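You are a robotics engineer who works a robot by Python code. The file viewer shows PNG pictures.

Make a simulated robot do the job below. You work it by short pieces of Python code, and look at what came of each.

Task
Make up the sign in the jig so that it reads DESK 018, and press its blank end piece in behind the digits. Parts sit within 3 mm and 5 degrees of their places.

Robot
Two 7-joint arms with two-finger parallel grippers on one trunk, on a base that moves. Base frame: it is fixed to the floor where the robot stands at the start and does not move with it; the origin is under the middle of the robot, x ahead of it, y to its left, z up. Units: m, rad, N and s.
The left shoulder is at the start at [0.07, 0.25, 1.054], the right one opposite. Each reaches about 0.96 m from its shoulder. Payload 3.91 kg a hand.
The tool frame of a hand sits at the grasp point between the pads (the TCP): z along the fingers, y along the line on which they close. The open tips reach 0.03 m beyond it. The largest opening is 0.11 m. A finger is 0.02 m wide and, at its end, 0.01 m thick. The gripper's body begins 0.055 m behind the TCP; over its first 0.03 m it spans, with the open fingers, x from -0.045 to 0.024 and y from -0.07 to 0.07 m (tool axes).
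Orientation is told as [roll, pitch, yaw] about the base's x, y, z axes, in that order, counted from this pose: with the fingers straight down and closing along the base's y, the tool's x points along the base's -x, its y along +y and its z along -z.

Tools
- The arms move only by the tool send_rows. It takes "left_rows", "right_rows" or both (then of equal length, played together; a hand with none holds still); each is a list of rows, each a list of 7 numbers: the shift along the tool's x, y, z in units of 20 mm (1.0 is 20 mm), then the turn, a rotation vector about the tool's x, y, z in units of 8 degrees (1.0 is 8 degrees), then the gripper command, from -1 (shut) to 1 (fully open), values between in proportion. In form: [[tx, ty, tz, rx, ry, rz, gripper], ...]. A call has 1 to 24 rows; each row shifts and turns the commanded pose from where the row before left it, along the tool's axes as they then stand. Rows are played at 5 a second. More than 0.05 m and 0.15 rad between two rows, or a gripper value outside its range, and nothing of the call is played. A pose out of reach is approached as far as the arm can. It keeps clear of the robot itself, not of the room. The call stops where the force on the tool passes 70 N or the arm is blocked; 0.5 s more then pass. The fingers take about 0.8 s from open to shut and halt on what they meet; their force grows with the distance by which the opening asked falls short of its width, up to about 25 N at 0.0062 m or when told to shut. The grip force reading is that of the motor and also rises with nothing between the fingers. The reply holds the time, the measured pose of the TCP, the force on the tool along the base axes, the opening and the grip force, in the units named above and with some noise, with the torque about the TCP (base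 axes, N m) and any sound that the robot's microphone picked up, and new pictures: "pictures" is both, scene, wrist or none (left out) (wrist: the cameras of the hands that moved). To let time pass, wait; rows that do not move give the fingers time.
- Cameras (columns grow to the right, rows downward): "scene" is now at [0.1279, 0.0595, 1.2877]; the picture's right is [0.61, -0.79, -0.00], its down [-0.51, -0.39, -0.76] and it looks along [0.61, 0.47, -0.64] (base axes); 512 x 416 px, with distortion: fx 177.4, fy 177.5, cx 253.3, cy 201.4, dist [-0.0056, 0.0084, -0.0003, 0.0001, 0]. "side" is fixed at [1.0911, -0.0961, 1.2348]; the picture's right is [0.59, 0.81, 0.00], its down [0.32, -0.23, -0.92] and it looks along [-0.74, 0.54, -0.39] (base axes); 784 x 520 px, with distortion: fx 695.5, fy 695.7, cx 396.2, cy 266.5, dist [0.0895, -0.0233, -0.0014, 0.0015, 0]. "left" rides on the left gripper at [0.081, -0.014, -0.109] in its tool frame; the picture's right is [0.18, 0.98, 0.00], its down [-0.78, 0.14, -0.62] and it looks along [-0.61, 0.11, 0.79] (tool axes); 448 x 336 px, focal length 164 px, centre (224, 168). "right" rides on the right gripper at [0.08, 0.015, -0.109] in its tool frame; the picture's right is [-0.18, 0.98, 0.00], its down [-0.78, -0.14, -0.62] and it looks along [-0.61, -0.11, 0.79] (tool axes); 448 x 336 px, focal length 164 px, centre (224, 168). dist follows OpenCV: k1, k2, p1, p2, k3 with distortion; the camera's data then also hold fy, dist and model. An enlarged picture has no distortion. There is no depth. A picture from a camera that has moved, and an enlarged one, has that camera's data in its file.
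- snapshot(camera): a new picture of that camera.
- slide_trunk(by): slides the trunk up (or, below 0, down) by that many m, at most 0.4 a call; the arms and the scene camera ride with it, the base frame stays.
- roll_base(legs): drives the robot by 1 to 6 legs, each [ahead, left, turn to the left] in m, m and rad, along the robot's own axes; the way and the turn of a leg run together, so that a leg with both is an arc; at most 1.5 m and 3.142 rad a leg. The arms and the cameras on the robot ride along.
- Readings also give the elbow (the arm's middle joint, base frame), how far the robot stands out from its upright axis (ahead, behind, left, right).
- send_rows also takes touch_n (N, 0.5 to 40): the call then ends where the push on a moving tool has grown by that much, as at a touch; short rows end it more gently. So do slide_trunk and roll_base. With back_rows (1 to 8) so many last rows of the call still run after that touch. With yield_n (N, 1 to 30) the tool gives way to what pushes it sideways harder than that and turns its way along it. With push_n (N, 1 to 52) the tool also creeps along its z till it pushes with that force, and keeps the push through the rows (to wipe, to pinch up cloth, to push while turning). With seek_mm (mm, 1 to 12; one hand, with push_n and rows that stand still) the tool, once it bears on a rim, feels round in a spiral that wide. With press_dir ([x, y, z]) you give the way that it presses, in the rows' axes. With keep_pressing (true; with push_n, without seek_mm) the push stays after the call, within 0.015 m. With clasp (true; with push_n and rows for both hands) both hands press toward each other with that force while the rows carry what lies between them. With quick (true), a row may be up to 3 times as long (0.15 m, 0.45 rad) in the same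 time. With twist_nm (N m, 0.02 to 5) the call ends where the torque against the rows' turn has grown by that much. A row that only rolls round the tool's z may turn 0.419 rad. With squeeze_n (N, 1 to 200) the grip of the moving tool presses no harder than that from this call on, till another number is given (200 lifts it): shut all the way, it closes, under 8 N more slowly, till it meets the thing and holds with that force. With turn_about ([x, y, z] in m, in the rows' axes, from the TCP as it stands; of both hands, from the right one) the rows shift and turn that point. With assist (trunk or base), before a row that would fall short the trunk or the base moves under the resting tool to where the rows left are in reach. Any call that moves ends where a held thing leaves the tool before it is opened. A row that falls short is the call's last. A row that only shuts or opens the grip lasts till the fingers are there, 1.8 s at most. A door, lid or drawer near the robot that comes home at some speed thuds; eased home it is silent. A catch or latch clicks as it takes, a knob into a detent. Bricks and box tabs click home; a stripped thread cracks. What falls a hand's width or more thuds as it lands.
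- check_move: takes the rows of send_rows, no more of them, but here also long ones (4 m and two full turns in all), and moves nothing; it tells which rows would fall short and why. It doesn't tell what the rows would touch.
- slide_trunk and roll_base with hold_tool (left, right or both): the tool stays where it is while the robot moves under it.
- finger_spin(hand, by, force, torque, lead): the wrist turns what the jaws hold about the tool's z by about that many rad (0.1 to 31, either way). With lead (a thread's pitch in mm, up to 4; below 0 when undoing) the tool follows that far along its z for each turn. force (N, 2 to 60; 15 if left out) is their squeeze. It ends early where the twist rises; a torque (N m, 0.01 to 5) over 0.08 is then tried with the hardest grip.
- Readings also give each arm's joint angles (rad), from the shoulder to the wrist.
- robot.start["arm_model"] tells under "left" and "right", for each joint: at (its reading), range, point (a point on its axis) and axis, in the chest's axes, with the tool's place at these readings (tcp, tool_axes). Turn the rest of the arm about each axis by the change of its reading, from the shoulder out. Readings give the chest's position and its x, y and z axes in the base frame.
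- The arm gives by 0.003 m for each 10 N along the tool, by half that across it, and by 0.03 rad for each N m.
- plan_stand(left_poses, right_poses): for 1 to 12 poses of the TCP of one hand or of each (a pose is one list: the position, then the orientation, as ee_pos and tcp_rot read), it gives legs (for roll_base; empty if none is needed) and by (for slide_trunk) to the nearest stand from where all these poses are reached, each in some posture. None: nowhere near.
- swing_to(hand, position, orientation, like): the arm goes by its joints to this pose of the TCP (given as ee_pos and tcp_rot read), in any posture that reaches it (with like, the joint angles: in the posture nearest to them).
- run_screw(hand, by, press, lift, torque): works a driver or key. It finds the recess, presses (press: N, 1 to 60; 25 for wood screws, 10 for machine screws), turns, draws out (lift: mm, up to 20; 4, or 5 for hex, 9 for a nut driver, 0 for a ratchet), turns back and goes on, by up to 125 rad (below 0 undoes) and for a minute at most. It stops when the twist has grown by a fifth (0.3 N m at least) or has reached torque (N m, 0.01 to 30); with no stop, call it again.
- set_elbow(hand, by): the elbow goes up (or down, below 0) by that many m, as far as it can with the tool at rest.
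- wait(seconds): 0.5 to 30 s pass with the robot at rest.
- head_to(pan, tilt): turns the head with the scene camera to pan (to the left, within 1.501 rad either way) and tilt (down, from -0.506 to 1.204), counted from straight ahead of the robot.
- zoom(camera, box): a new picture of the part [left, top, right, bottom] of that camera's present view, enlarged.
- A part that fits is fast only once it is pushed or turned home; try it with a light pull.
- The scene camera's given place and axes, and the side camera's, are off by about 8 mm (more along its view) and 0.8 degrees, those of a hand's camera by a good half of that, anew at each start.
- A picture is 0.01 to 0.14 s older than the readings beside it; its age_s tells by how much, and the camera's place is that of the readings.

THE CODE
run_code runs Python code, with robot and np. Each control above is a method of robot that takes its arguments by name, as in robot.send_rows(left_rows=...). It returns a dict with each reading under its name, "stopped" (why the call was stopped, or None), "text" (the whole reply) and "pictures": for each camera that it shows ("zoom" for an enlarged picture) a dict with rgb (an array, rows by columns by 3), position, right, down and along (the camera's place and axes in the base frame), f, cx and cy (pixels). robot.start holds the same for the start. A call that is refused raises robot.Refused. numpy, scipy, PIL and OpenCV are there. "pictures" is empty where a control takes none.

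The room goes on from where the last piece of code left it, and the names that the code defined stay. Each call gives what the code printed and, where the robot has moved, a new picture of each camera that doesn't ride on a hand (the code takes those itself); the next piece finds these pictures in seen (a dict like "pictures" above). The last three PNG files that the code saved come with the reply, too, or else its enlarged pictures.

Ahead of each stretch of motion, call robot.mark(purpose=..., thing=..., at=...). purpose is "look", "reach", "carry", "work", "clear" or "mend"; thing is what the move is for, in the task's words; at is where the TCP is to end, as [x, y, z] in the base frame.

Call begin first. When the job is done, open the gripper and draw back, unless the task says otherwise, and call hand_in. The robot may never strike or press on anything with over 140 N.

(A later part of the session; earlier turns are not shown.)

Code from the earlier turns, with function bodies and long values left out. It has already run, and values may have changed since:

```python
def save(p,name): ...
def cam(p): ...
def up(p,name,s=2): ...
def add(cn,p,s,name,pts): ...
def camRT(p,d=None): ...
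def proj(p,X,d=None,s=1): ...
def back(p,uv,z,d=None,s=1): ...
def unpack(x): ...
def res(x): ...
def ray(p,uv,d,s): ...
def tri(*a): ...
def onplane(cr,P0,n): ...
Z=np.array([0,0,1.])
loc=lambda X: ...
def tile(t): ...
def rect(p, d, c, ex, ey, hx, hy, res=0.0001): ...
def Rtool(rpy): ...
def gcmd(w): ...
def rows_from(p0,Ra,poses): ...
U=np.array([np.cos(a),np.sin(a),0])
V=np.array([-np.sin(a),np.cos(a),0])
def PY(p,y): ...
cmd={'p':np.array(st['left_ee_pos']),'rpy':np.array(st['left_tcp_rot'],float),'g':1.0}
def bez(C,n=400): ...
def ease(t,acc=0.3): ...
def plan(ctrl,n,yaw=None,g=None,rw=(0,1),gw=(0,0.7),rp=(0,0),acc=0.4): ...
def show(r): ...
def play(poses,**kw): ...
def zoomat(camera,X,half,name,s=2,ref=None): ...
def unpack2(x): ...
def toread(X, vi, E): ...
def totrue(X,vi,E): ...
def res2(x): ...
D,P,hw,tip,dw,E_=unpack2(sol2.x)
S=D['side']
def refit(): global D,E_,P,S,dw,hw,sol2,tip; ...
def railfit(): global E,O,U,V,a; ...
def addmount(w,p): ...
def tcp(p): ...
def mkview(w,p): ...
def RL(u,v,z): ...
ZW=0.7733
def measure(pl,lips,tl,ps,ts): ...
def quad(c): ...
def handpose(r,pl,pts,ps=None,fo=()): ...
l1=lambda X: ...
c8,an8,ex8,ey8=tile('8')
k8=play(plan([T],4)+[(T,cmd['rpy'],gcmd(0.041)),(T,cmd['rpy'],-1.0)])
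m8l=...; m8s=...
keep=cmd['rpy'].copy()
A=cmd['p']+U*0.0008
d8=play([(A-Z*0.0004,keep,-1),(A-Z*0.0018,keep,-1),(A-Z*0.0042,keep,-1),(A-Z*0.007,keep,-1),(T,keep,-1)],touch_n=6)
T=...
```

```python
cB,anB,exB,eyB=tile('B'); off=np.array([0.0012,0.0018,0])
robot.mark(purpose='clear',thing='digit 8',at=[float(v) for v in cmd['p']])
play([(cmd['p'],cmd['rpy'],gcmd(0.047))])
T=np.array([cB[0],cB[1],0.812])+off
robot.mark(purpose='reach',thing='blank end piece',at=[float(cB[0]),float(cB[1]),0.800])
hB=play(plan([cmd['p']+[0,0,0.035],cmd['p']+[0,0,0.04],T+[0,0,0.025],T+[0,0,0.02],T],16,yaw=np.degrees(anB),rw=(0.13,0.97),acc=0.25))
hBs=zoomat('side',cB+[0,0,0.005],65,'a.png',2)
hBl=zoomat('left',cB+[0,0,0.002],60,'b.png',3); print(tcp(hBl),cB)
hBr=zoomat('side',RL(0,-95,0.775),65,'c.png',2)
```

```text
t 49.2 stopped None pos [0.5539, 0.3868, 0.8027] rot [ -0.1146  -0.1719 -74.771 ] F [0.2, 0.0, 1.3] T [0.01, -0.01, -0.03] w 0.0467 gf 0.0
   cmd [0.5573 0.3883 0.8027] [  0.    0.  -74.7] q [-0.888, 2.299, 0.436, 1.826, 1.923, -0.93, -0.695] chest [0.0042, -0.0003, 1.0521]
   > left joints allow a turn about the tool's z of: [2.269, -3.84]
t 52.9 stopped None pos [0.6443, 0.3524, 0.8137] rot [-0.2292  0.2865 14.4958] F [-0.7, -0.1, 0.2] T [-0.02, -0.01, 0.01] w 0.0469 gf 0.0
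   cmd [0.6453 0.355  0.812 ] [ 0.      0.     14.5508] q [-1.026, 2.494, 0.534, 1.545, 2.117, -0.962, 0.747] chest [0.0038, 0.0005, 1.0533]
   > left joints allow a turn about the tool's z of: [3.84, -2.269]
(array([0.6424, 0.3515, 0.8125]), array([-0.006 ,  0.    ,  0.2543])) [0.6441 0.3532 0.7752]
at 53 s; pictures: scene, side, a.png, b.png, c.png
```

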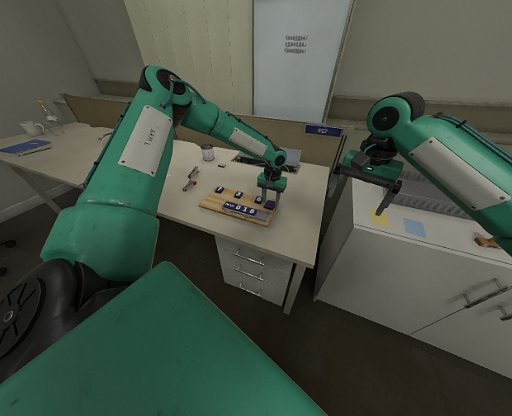

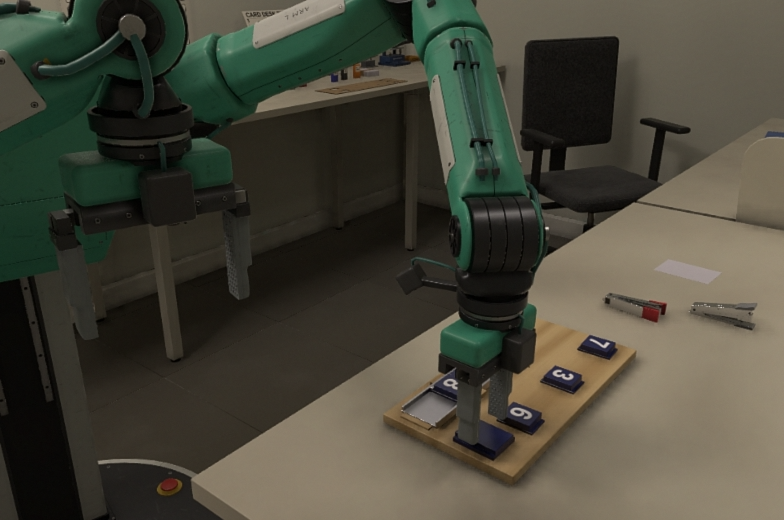

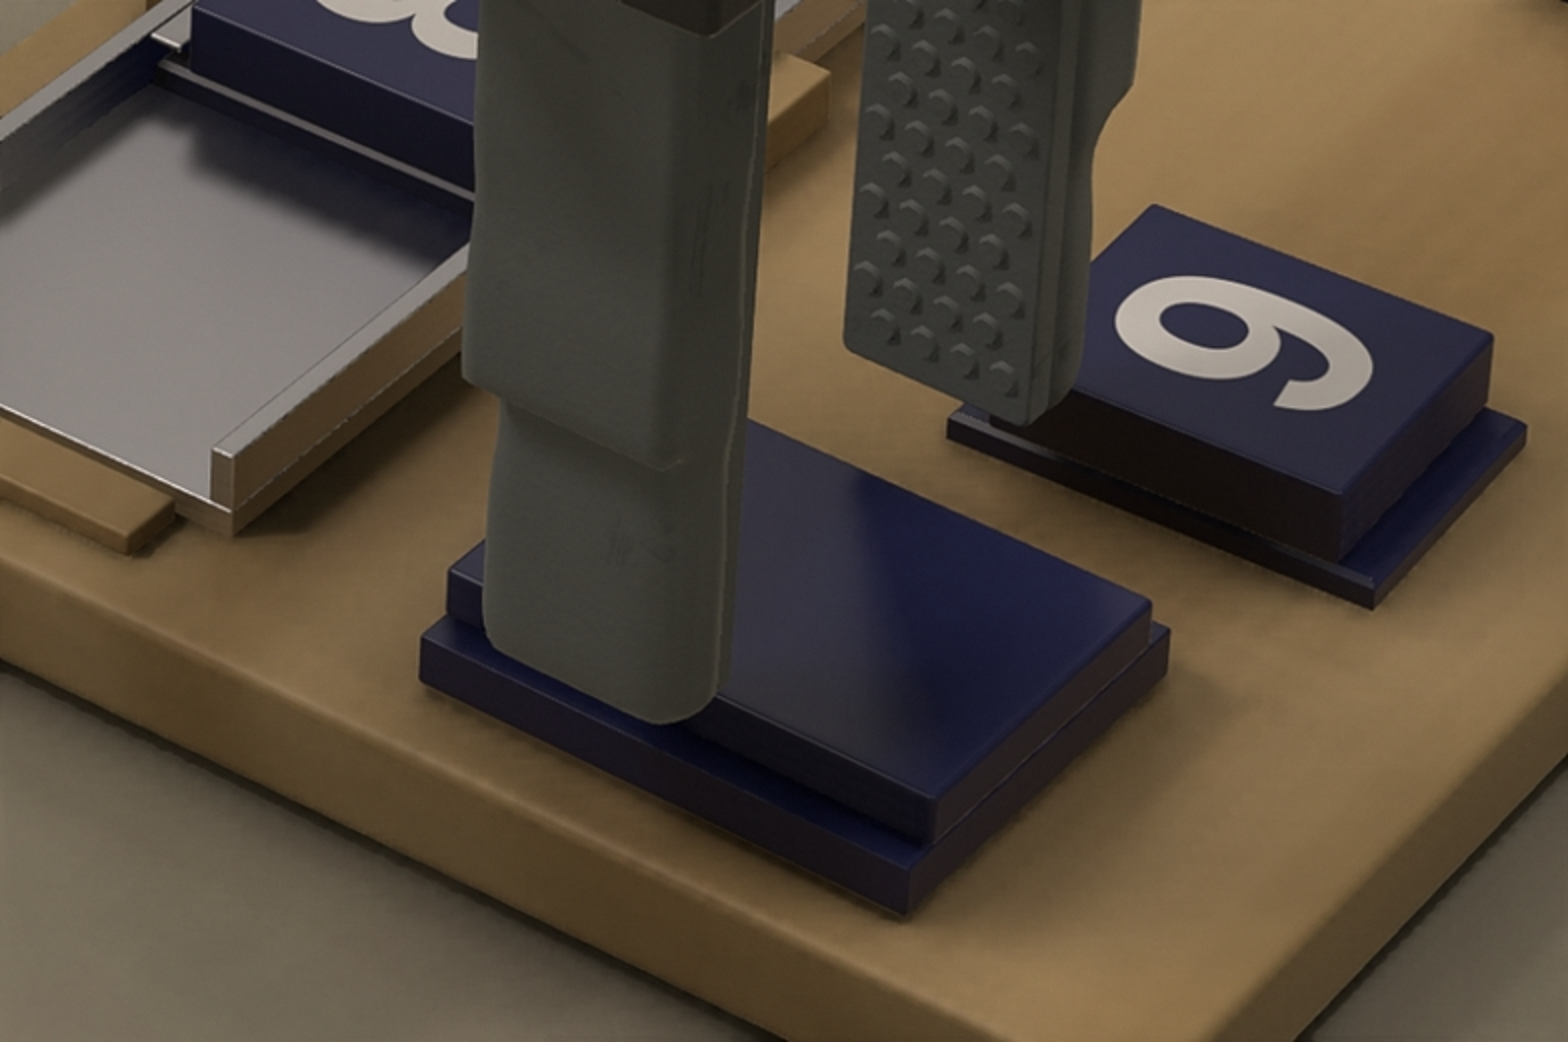

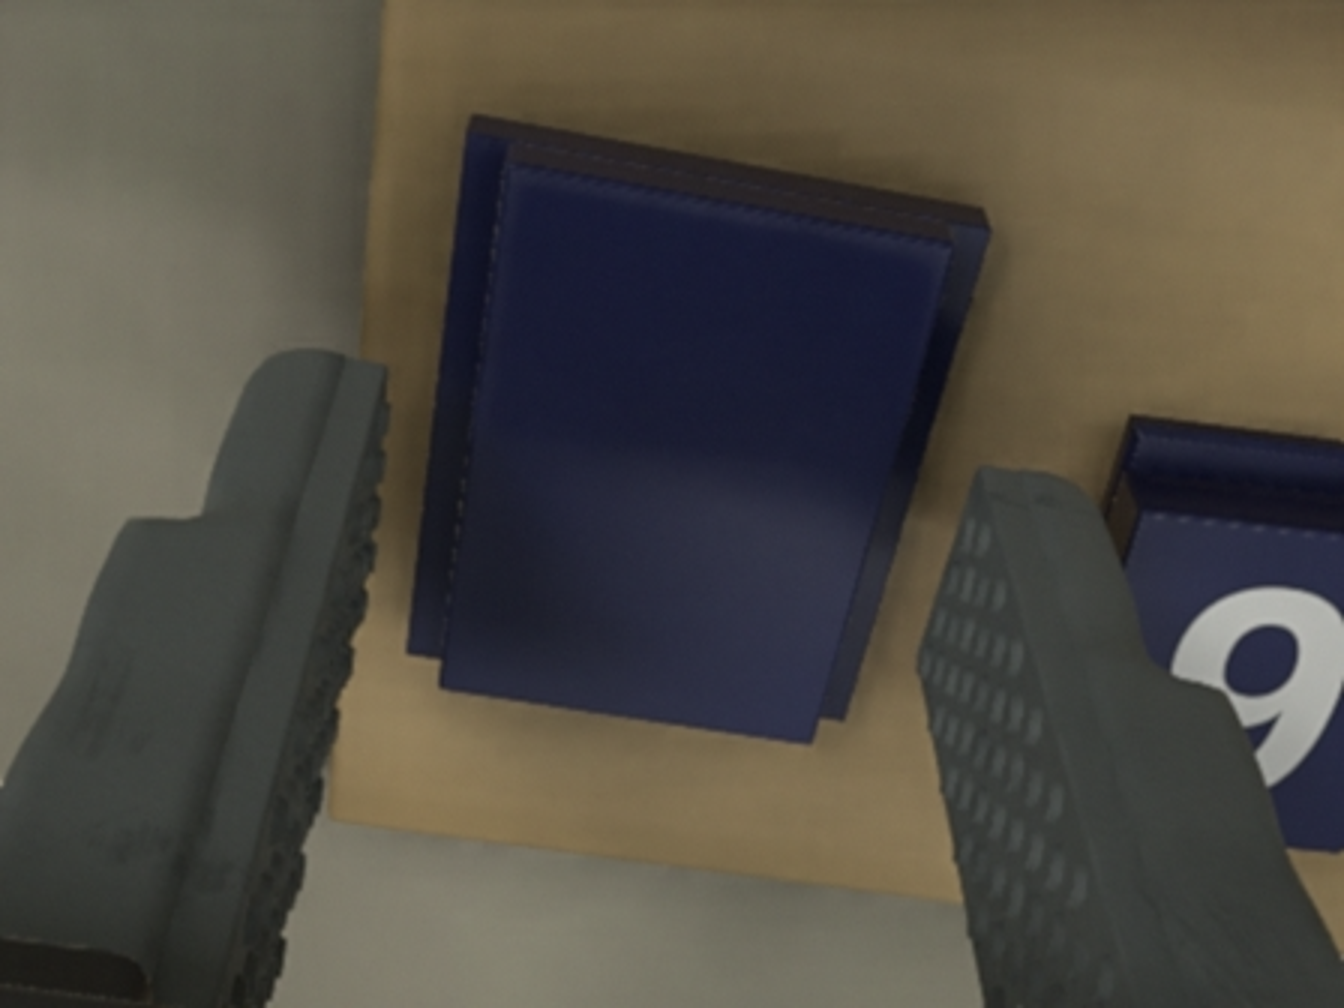

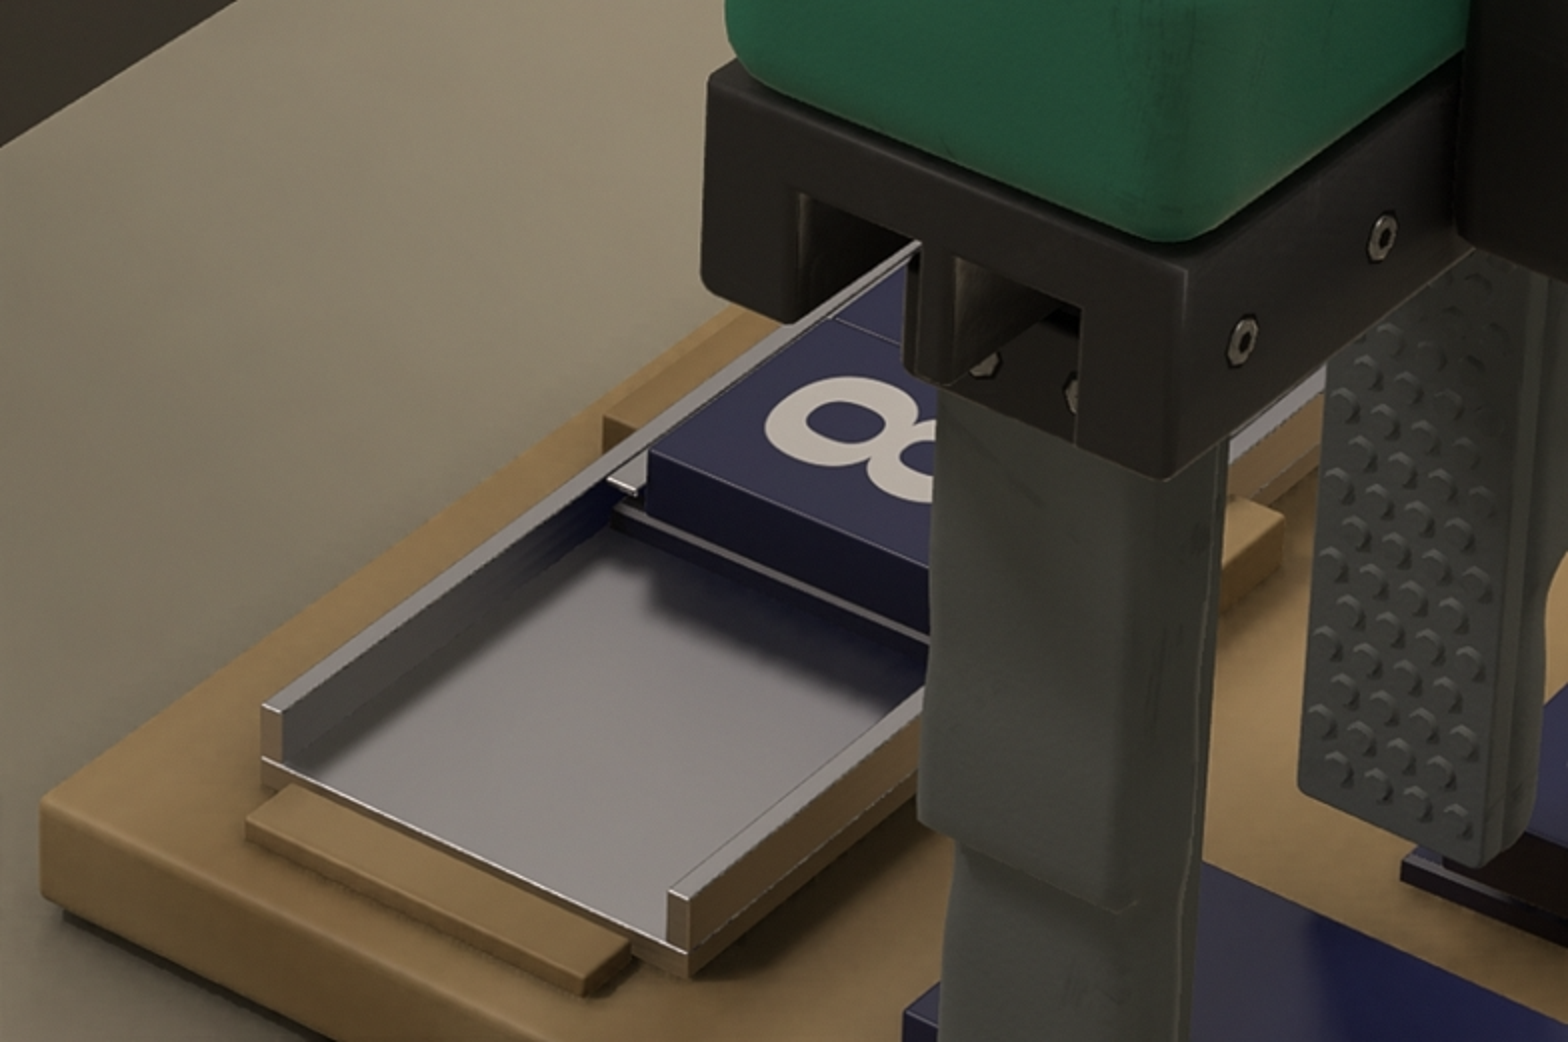

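```python
for n,uv in [('B_NR',(448,571)),('B_FR',(934,799)),('B_FL',(1152,601))]: print(n,1000*(back(hBs,uv,0.7752,S,2)-P[n]))
hp,hq=handpose(hB,hBl,[(P['B_NL'],(952,241)),(P['B_NR'],(504,163)),(P['B_FR'],(439,688)),(P['B_FL'],(813,744)),(P['6_NR'],(1141,511))],hBs,[(1,1,843,349),(-1,1,1027,428),(-1,-1,731,684)])
print(cB-hp); p0,_=tcp(hBl)
Q=[back(hBl,uv,0.7701+p0[2]-hp[2],D['left'],3)+hp-p0 for uv in [(992,231),(467,133),(407,655),(844,721)]]; print(quad(Q))
print([loc(back(hBr,uv,ZW,S,2)) for uv in [(261,704),(283,711),(668,890),(691,897),(607,479)]],loc(back(hBr,(648,448),0.7783,S,2)))
```

```text
B_NR [ 0.0008  0.0329 -0.0068]
B_FR [-0.0569  0.1905 -0.0068]
B_FL [ 0.1816 -0.0004 -0.0068]
hand [0.6434 0.3523 0.8122] [-0.2998 -0.0246 14.4509] cmd-true mm [ 1.8182  2.6973 -0.2177] res [ 1.8  1.8  0.5  0.6 -0.3  0.6 -0.3  0.4  0.5 -0.   0.4 -1.1  1.4  0.1  1.1 -0.6  1.1  0.8 -0.2  0.3 -0.1 -0.8]
[ 0.0006  0.0009 -0.037 ]
(array([0.644 , 0.3532, 0.7701]), np.float64(0.050831078369221835), np.float64(0.04369615168829657), np.float64(14.532462886990347), np.float64(14.594711270050272))
[array([ -24.4925, -147.9669,  773.3   ]), array([ -22.1449, -147.5635,  773.3   ]), array([  23.1233, -147.8737,  773.3   ]), array([  25.4027, -147.4262,  773.3   ]), array([-21.7985, -95.5996, 773.3   ])] [-17.4482 -94.8713 778.3   ]
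at 53 s; pictures: none, as the robot has not moved
```

```python
T=cmd['p']+[0.0006,0.0008,-0.0113]
robot.mark(purpose='reach',thing='blank end piece',at=[float(cB[0]),float(cB[1]),0.801])
kB=play(plan([T],4)+[(T,cmd['rpy'],gcmd(0.042)),(T,cmd['rpy'],-1.0)])
kBs=zoomat('side',cB+[0,0,0.005],65,'c.png',2)
if 0.033<kB['left_grip_width']<0.038:
    YP=-74.6
    T=RL(3.0,-120.6,0.8165)
    robot.mark(purpose='carry',thing='blank end piece',at=[float(v) for v in RL(0,-122,0.806)])
    mB=play(plan([cmd['p']+[0,0,0.045],cmd['p']+[0,0,0.05],T+[0,0,0.03],T+[0,0,0.025],T],18,yaw=YP,rw=(0.18,0.94),acc=0.2))
    mBs=zoomat('side',RL(0,-115,0.778),65,'a.png',2)
    mBl=zoomat('left',RL(0,-112,0.782),56,'b.png',3); print(tcp(mBl),loc(tcp(mBl)[0]))
```

```text
t 55.1 stopped None pos [0.6449, 0.3525, 0.8002] rot [-0.2292  0.4011 14.4958] F [0.2, -0.1, 0.6] T [-0.01, -0.01, -0.02] w 0.0356 gf 24.8
   cmd [0.6459 0.3558 0.8007] [ 0.      0.     14.5508] q [-1.051, 2.496, 0.534, 1.534, 2.112, -0.948, 0.744] chest [0.0038, 0.0004, 1.0533]
   > left joints allow a turn about the tool's z of: [3.665, -2.269]
t 59.2 stopped None pos [0.5671, 0.3433, 0.8166] rot [ -0.4011   0.     -74.5991] F [-0.9, 0.8, 0.2] T [-0.04, -0.01, -0.01] w 0.0356 gf 25.0
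   cmd [0.5688 0.3465 0.8165] [  0.    0.  -74.6] q [-0.995, 2.293, 0.649, 1.822, 1.857, -1.051, -0.579] chest [0.0035, 0.0006, 1.0533]
   > left joints allow a turn about the tool's z of: [2.443, -3.665]
(array([0.5684, 0.3448, 0.8163]), array([-0.0049, -0.0014, -1.3012])) [   2.232  -122.0892  816.2967]
at 59 s; pictures: scene, side, c.png, a.png, b.png
```

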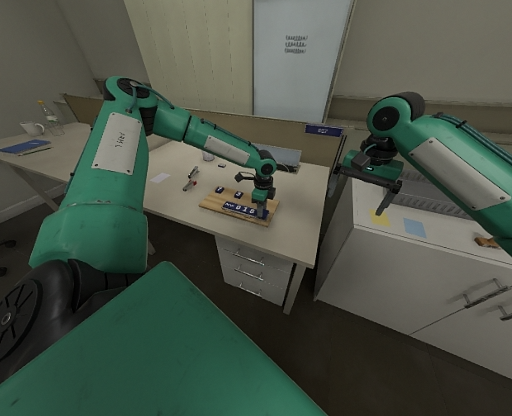

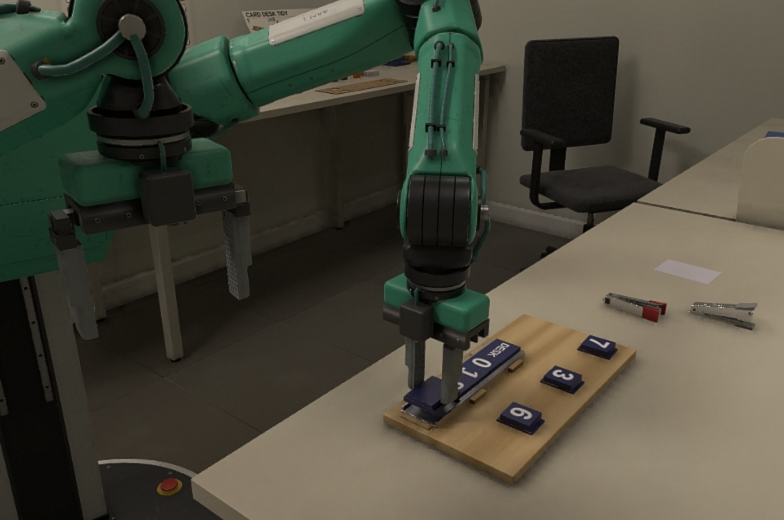

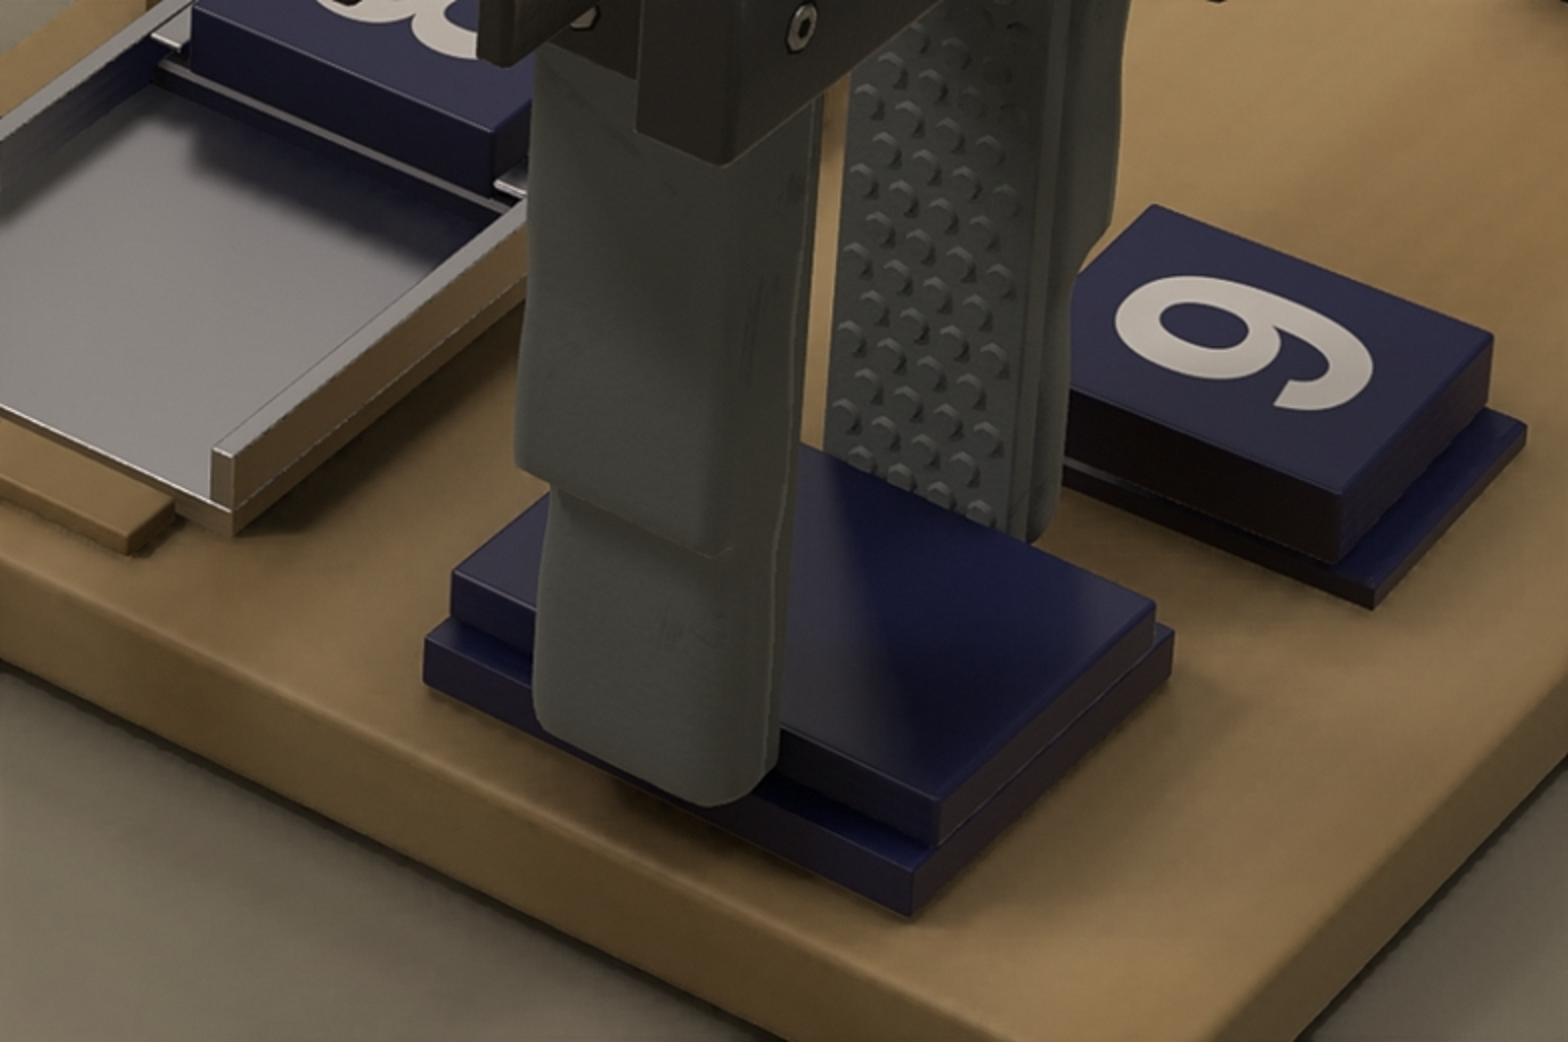

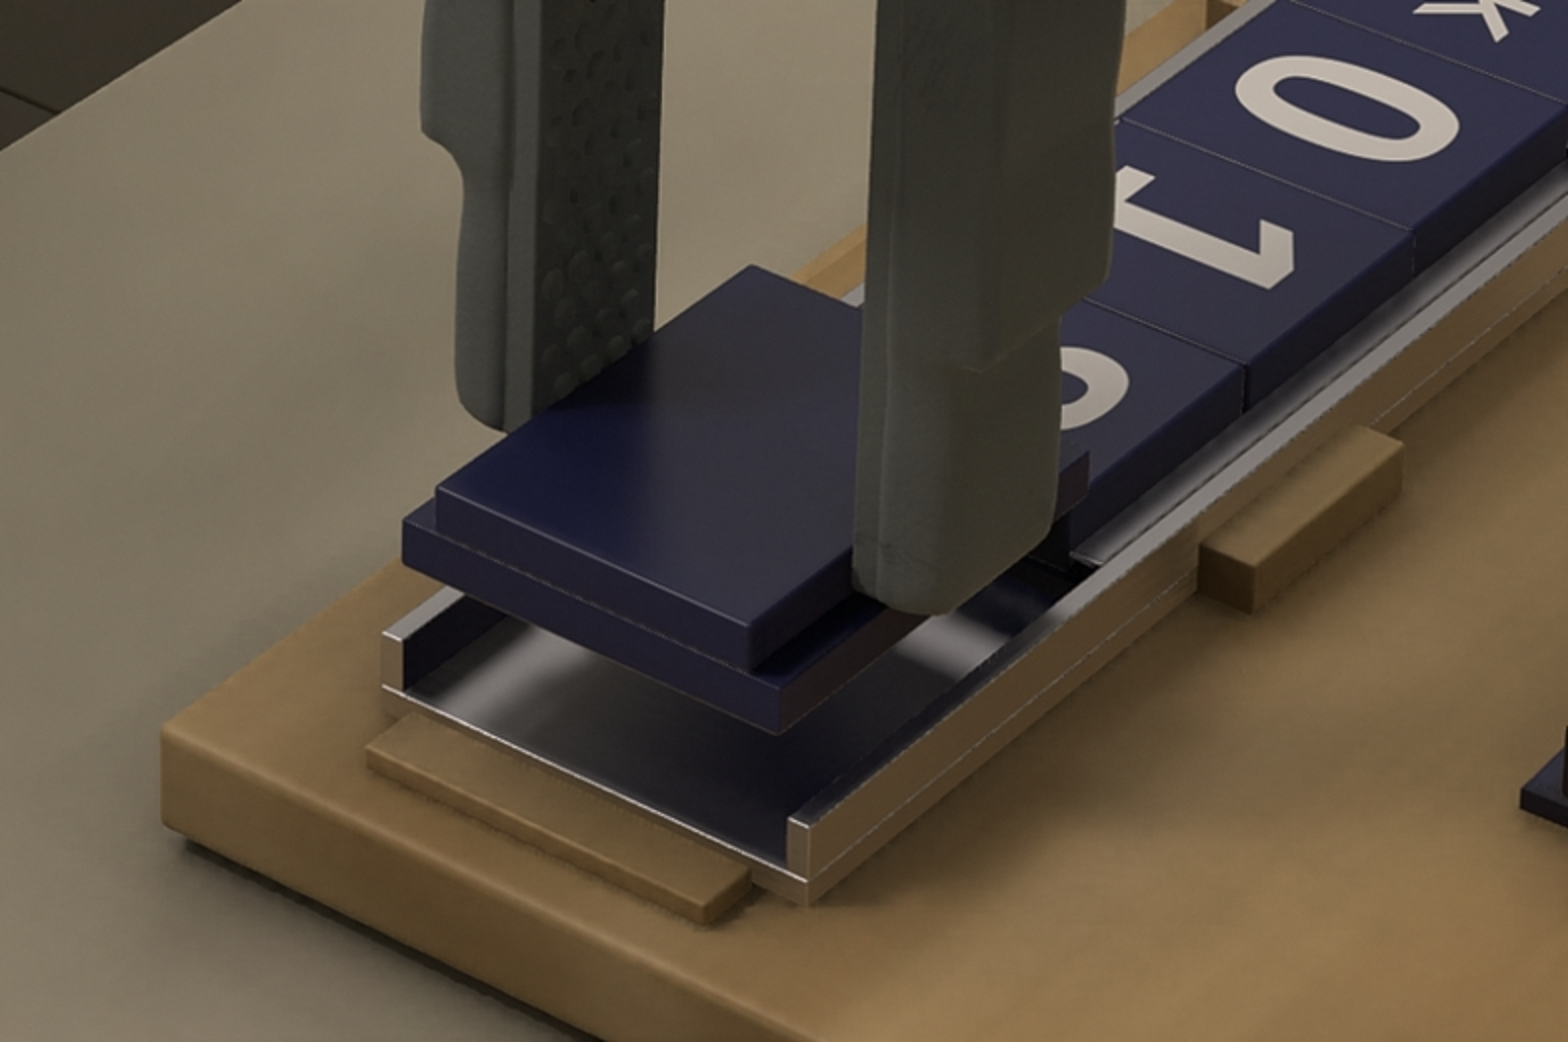

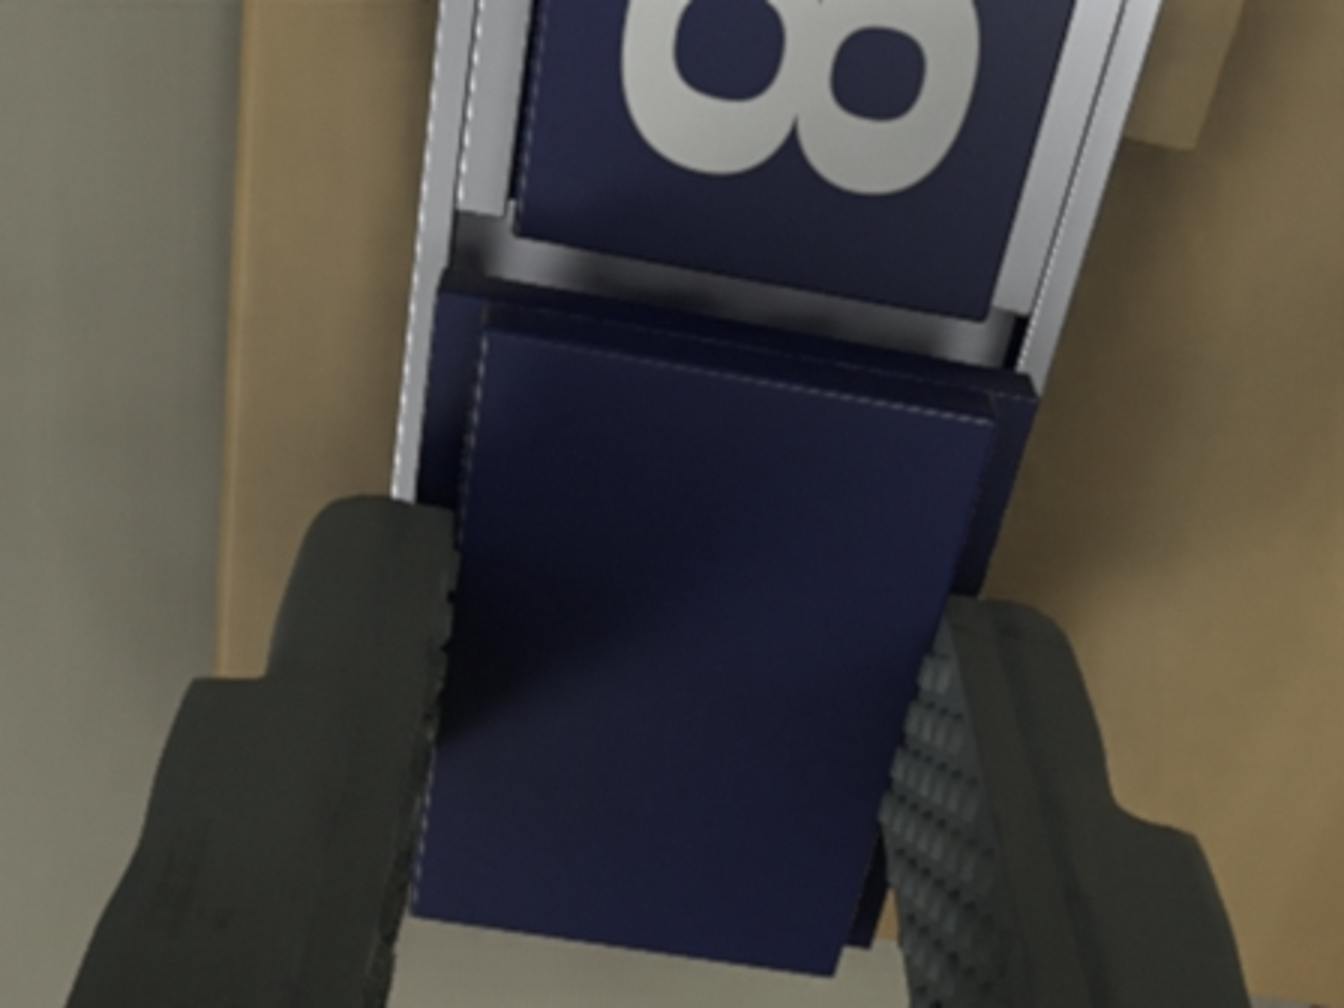

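```python
measure(mBl,[(455,209),(1031,317)],[(481,326),(412,915),(834,977),(995,421)],mBs,[(751,264),(436,488),(750,628),None])
print('rail(side)',[loc(back(mBs,uv,ZW,S,2)) for uv in [(382,631),(404,638),(787,818),(810,825),(1098,565)]])
print('rail(hand)',[loc(back(mBl,uv,ZW,D['left'],3)) for uv in [(439,0),(389,495),(1163,0),(1042,395)]])
```

```text
lips [array([-20.0026, -94.9003]), array([ 24.5081, -94.8564])]
shift -0.0022527627894693655 -0.0009216181519585825
0 [-18.5148 -97.1263 791.9301] 0.12310066838911655
1 [ -18.2622 -147.7042  791.8418] 0.09289167348363753
2 [  17.9488 -147.6173  791.7034] 0.05476404538581808
[[ -18.6261  -97.2313  791.8251]
 [ -18.1818 -147.6577  791.8251]
 [  17.874  -147.5575  791.8251]
 [  17.4623  -97.3218  791.8251]] [  -0.3679 -122.4421  791.8251]
yaw 0.007775334246835379 0.4872012383219937
rail(side) [array([ -24.5527, -147.8532,  773.3   ]), array([ -22.2032, -147.4496,  773.3   ]), array([  23.0472, -148.0058,  773.3   ]), array([  25.3279, -147.5579,  773.3   ]), array([ 22.4496, -95.6107, 773.3   ])]
rail(hand) [array([-22.7437, -80.8874, 773.3   ]), array([ -22.687 , -118.5719,  773.3   ]), array([ 27.0421, -71.6397, 773.3   ]), array([  27.1725, -100.6729,  773.3   ])]
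at 59 s; pictures: none, as the robot has not moved
```

```python
keep=cmd['rpy']-[0,0,np.radians(0.1)]
A=cmd['p']+U*0.00055+V*0.0003; T=A-Z*0.0134; AB=A.copy()
robot.mark(purpose='carry',thing='blank end piece',at=[float(v) for v in T])
dB=play([(A-Z*d/1000,keep,-1) for d in [1,3.5,6,8,10,12,13.4]],touch_n=6)
dBs=zoomat('side',RL(0,-115,0.778),65,'a.png',2)
dBl=zoomat('left',RL(0,-112,0.778),56,'b.png',3); print(tcp(dBl),loc(tcp(dBl)[0]))
```

```text
t 60.9 stopped None pos [0.5679, 0.3447, 0.805] rot [ -0.2865   0.     -74.5991] F [0.8, -1.2, 0.7] T [0.14, -0.03, 0.02] w 0.0356 gf 25.5
   cmd [0.5692 0.3469 0.8031] [  0.    0.  -74.7] q [-1.019, 2.299, 0.642, 1.815, 1.845, -1.026, -0.576] chest [0.0033, 0.0005, 1.0533]
   > left joints allow a turn about the tool's z of: [2.443, -3.665]
   > heard: snap
(array([0.5681, 0.3454, 0.8042]), array([-0.0059,  0.    , -1.3008])) [   2.0592 -121.4934  804.1702]
at 61 s; pictures: scene, side, a.png, b.png
```

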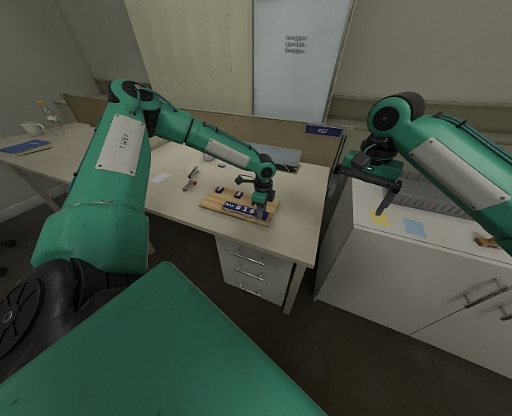

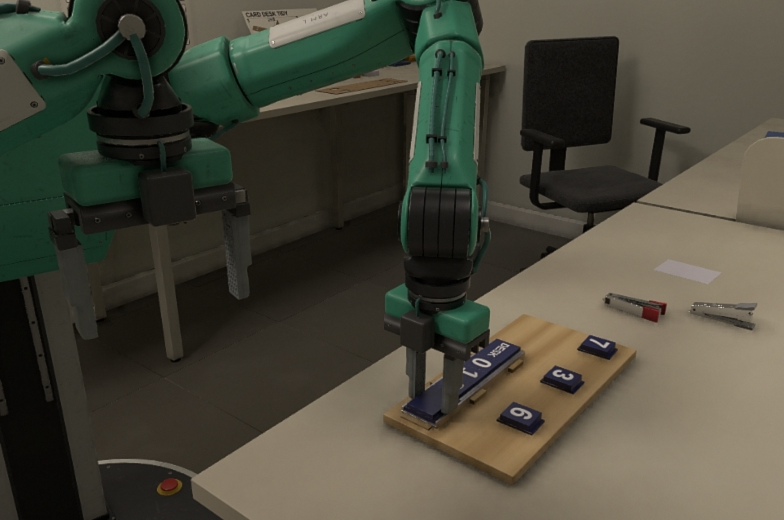

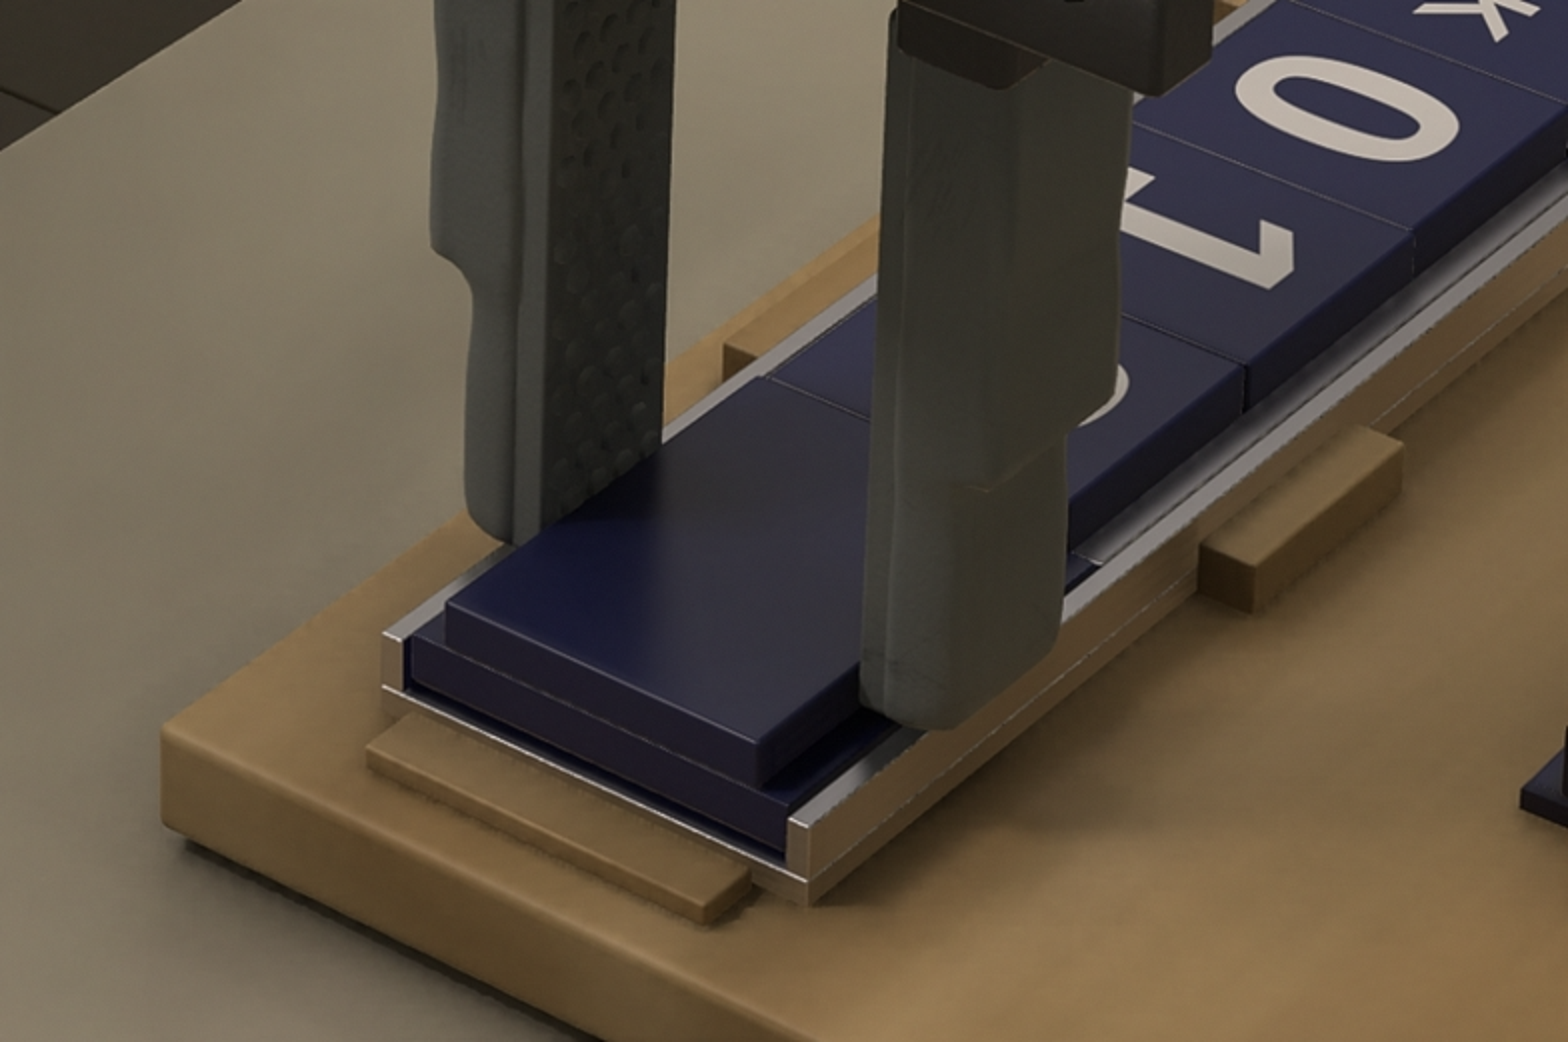

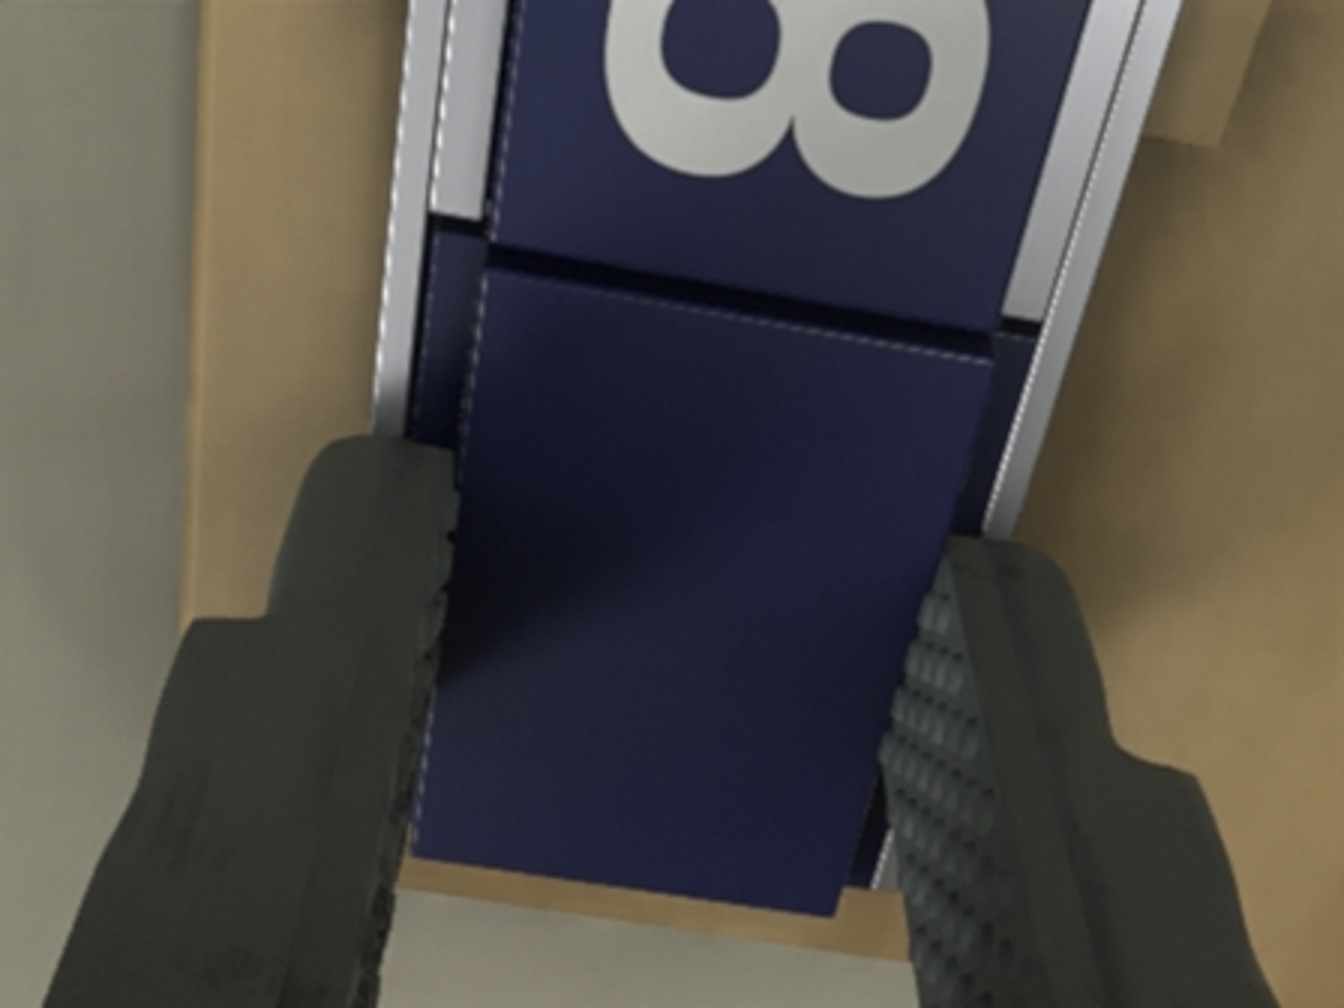

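```python
measure(dBl,[(428,211),(1043,322)],[(481,266),(411,855),(835,917),(995,361)],dBs,[(760,375),(446,603),(758,743),None])
A=cmd['p'].copy(); keep=cmd['rpy'].copy()
robot.mark(purpose='work',thing='blank end piece',at=[float(v) for v in A-Z*0.001])
pB=play([(A-Z*d/1000,keep,-1) for d in [1.2,2.6,3.8,4.5,4.5]])
pBs=zoomat('side',RL(0,-115,0.778),65,'a.png',2)
pBl=zoomat('left',RL(0,-112,0.778),56,'b.png',3)
```

```text
lips [array([-20.9319, -94.9364]), array([ 23.6071, -94.7112])]
shift -0.0013376171864234482 -0.000976165834475799
0 [-17.6398 -96.6487 779.3227] 0.337214639585598
1 [ -17.4443 -147.3385  779.2747] 0.12225696957836218
2 [  18.8538 -147.1746  779.2834] 0.09984466050051911
[[ -17.9365  -96.8371  779.2936]
 [ -17.5506 -147.4012  779.2936]
 [  18.7684 -147.2257  779.2936]
 [  18.2684  -96.8989  779.2936]] [   0.3874 -122.0907  779.2936]
yaw 0.08987867623644447 0.5031052673319724
t 61.9 stopped None pos [0.5666, 0.3438, 0.8047] rot [ -0.2865   0.1146 -74.4845] F [-2.8, 0.5, 9.8] T [0.07, 0.04, 0.03] w 0.0356 gf 25.7
   cmd [0.5692 0.3469 0.7986] [  0.    0.  -74.7] q [-1.023, 2.302, 0.642, 1.812, 1.845, -1.025, -0.576] chest [0.0041, 0.0013, 1.0539]
   > left joints allow a turn about the tool's z of: [2.443, -3.665]
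at 62 s; pictures: scene, side, a.png, b.png
```

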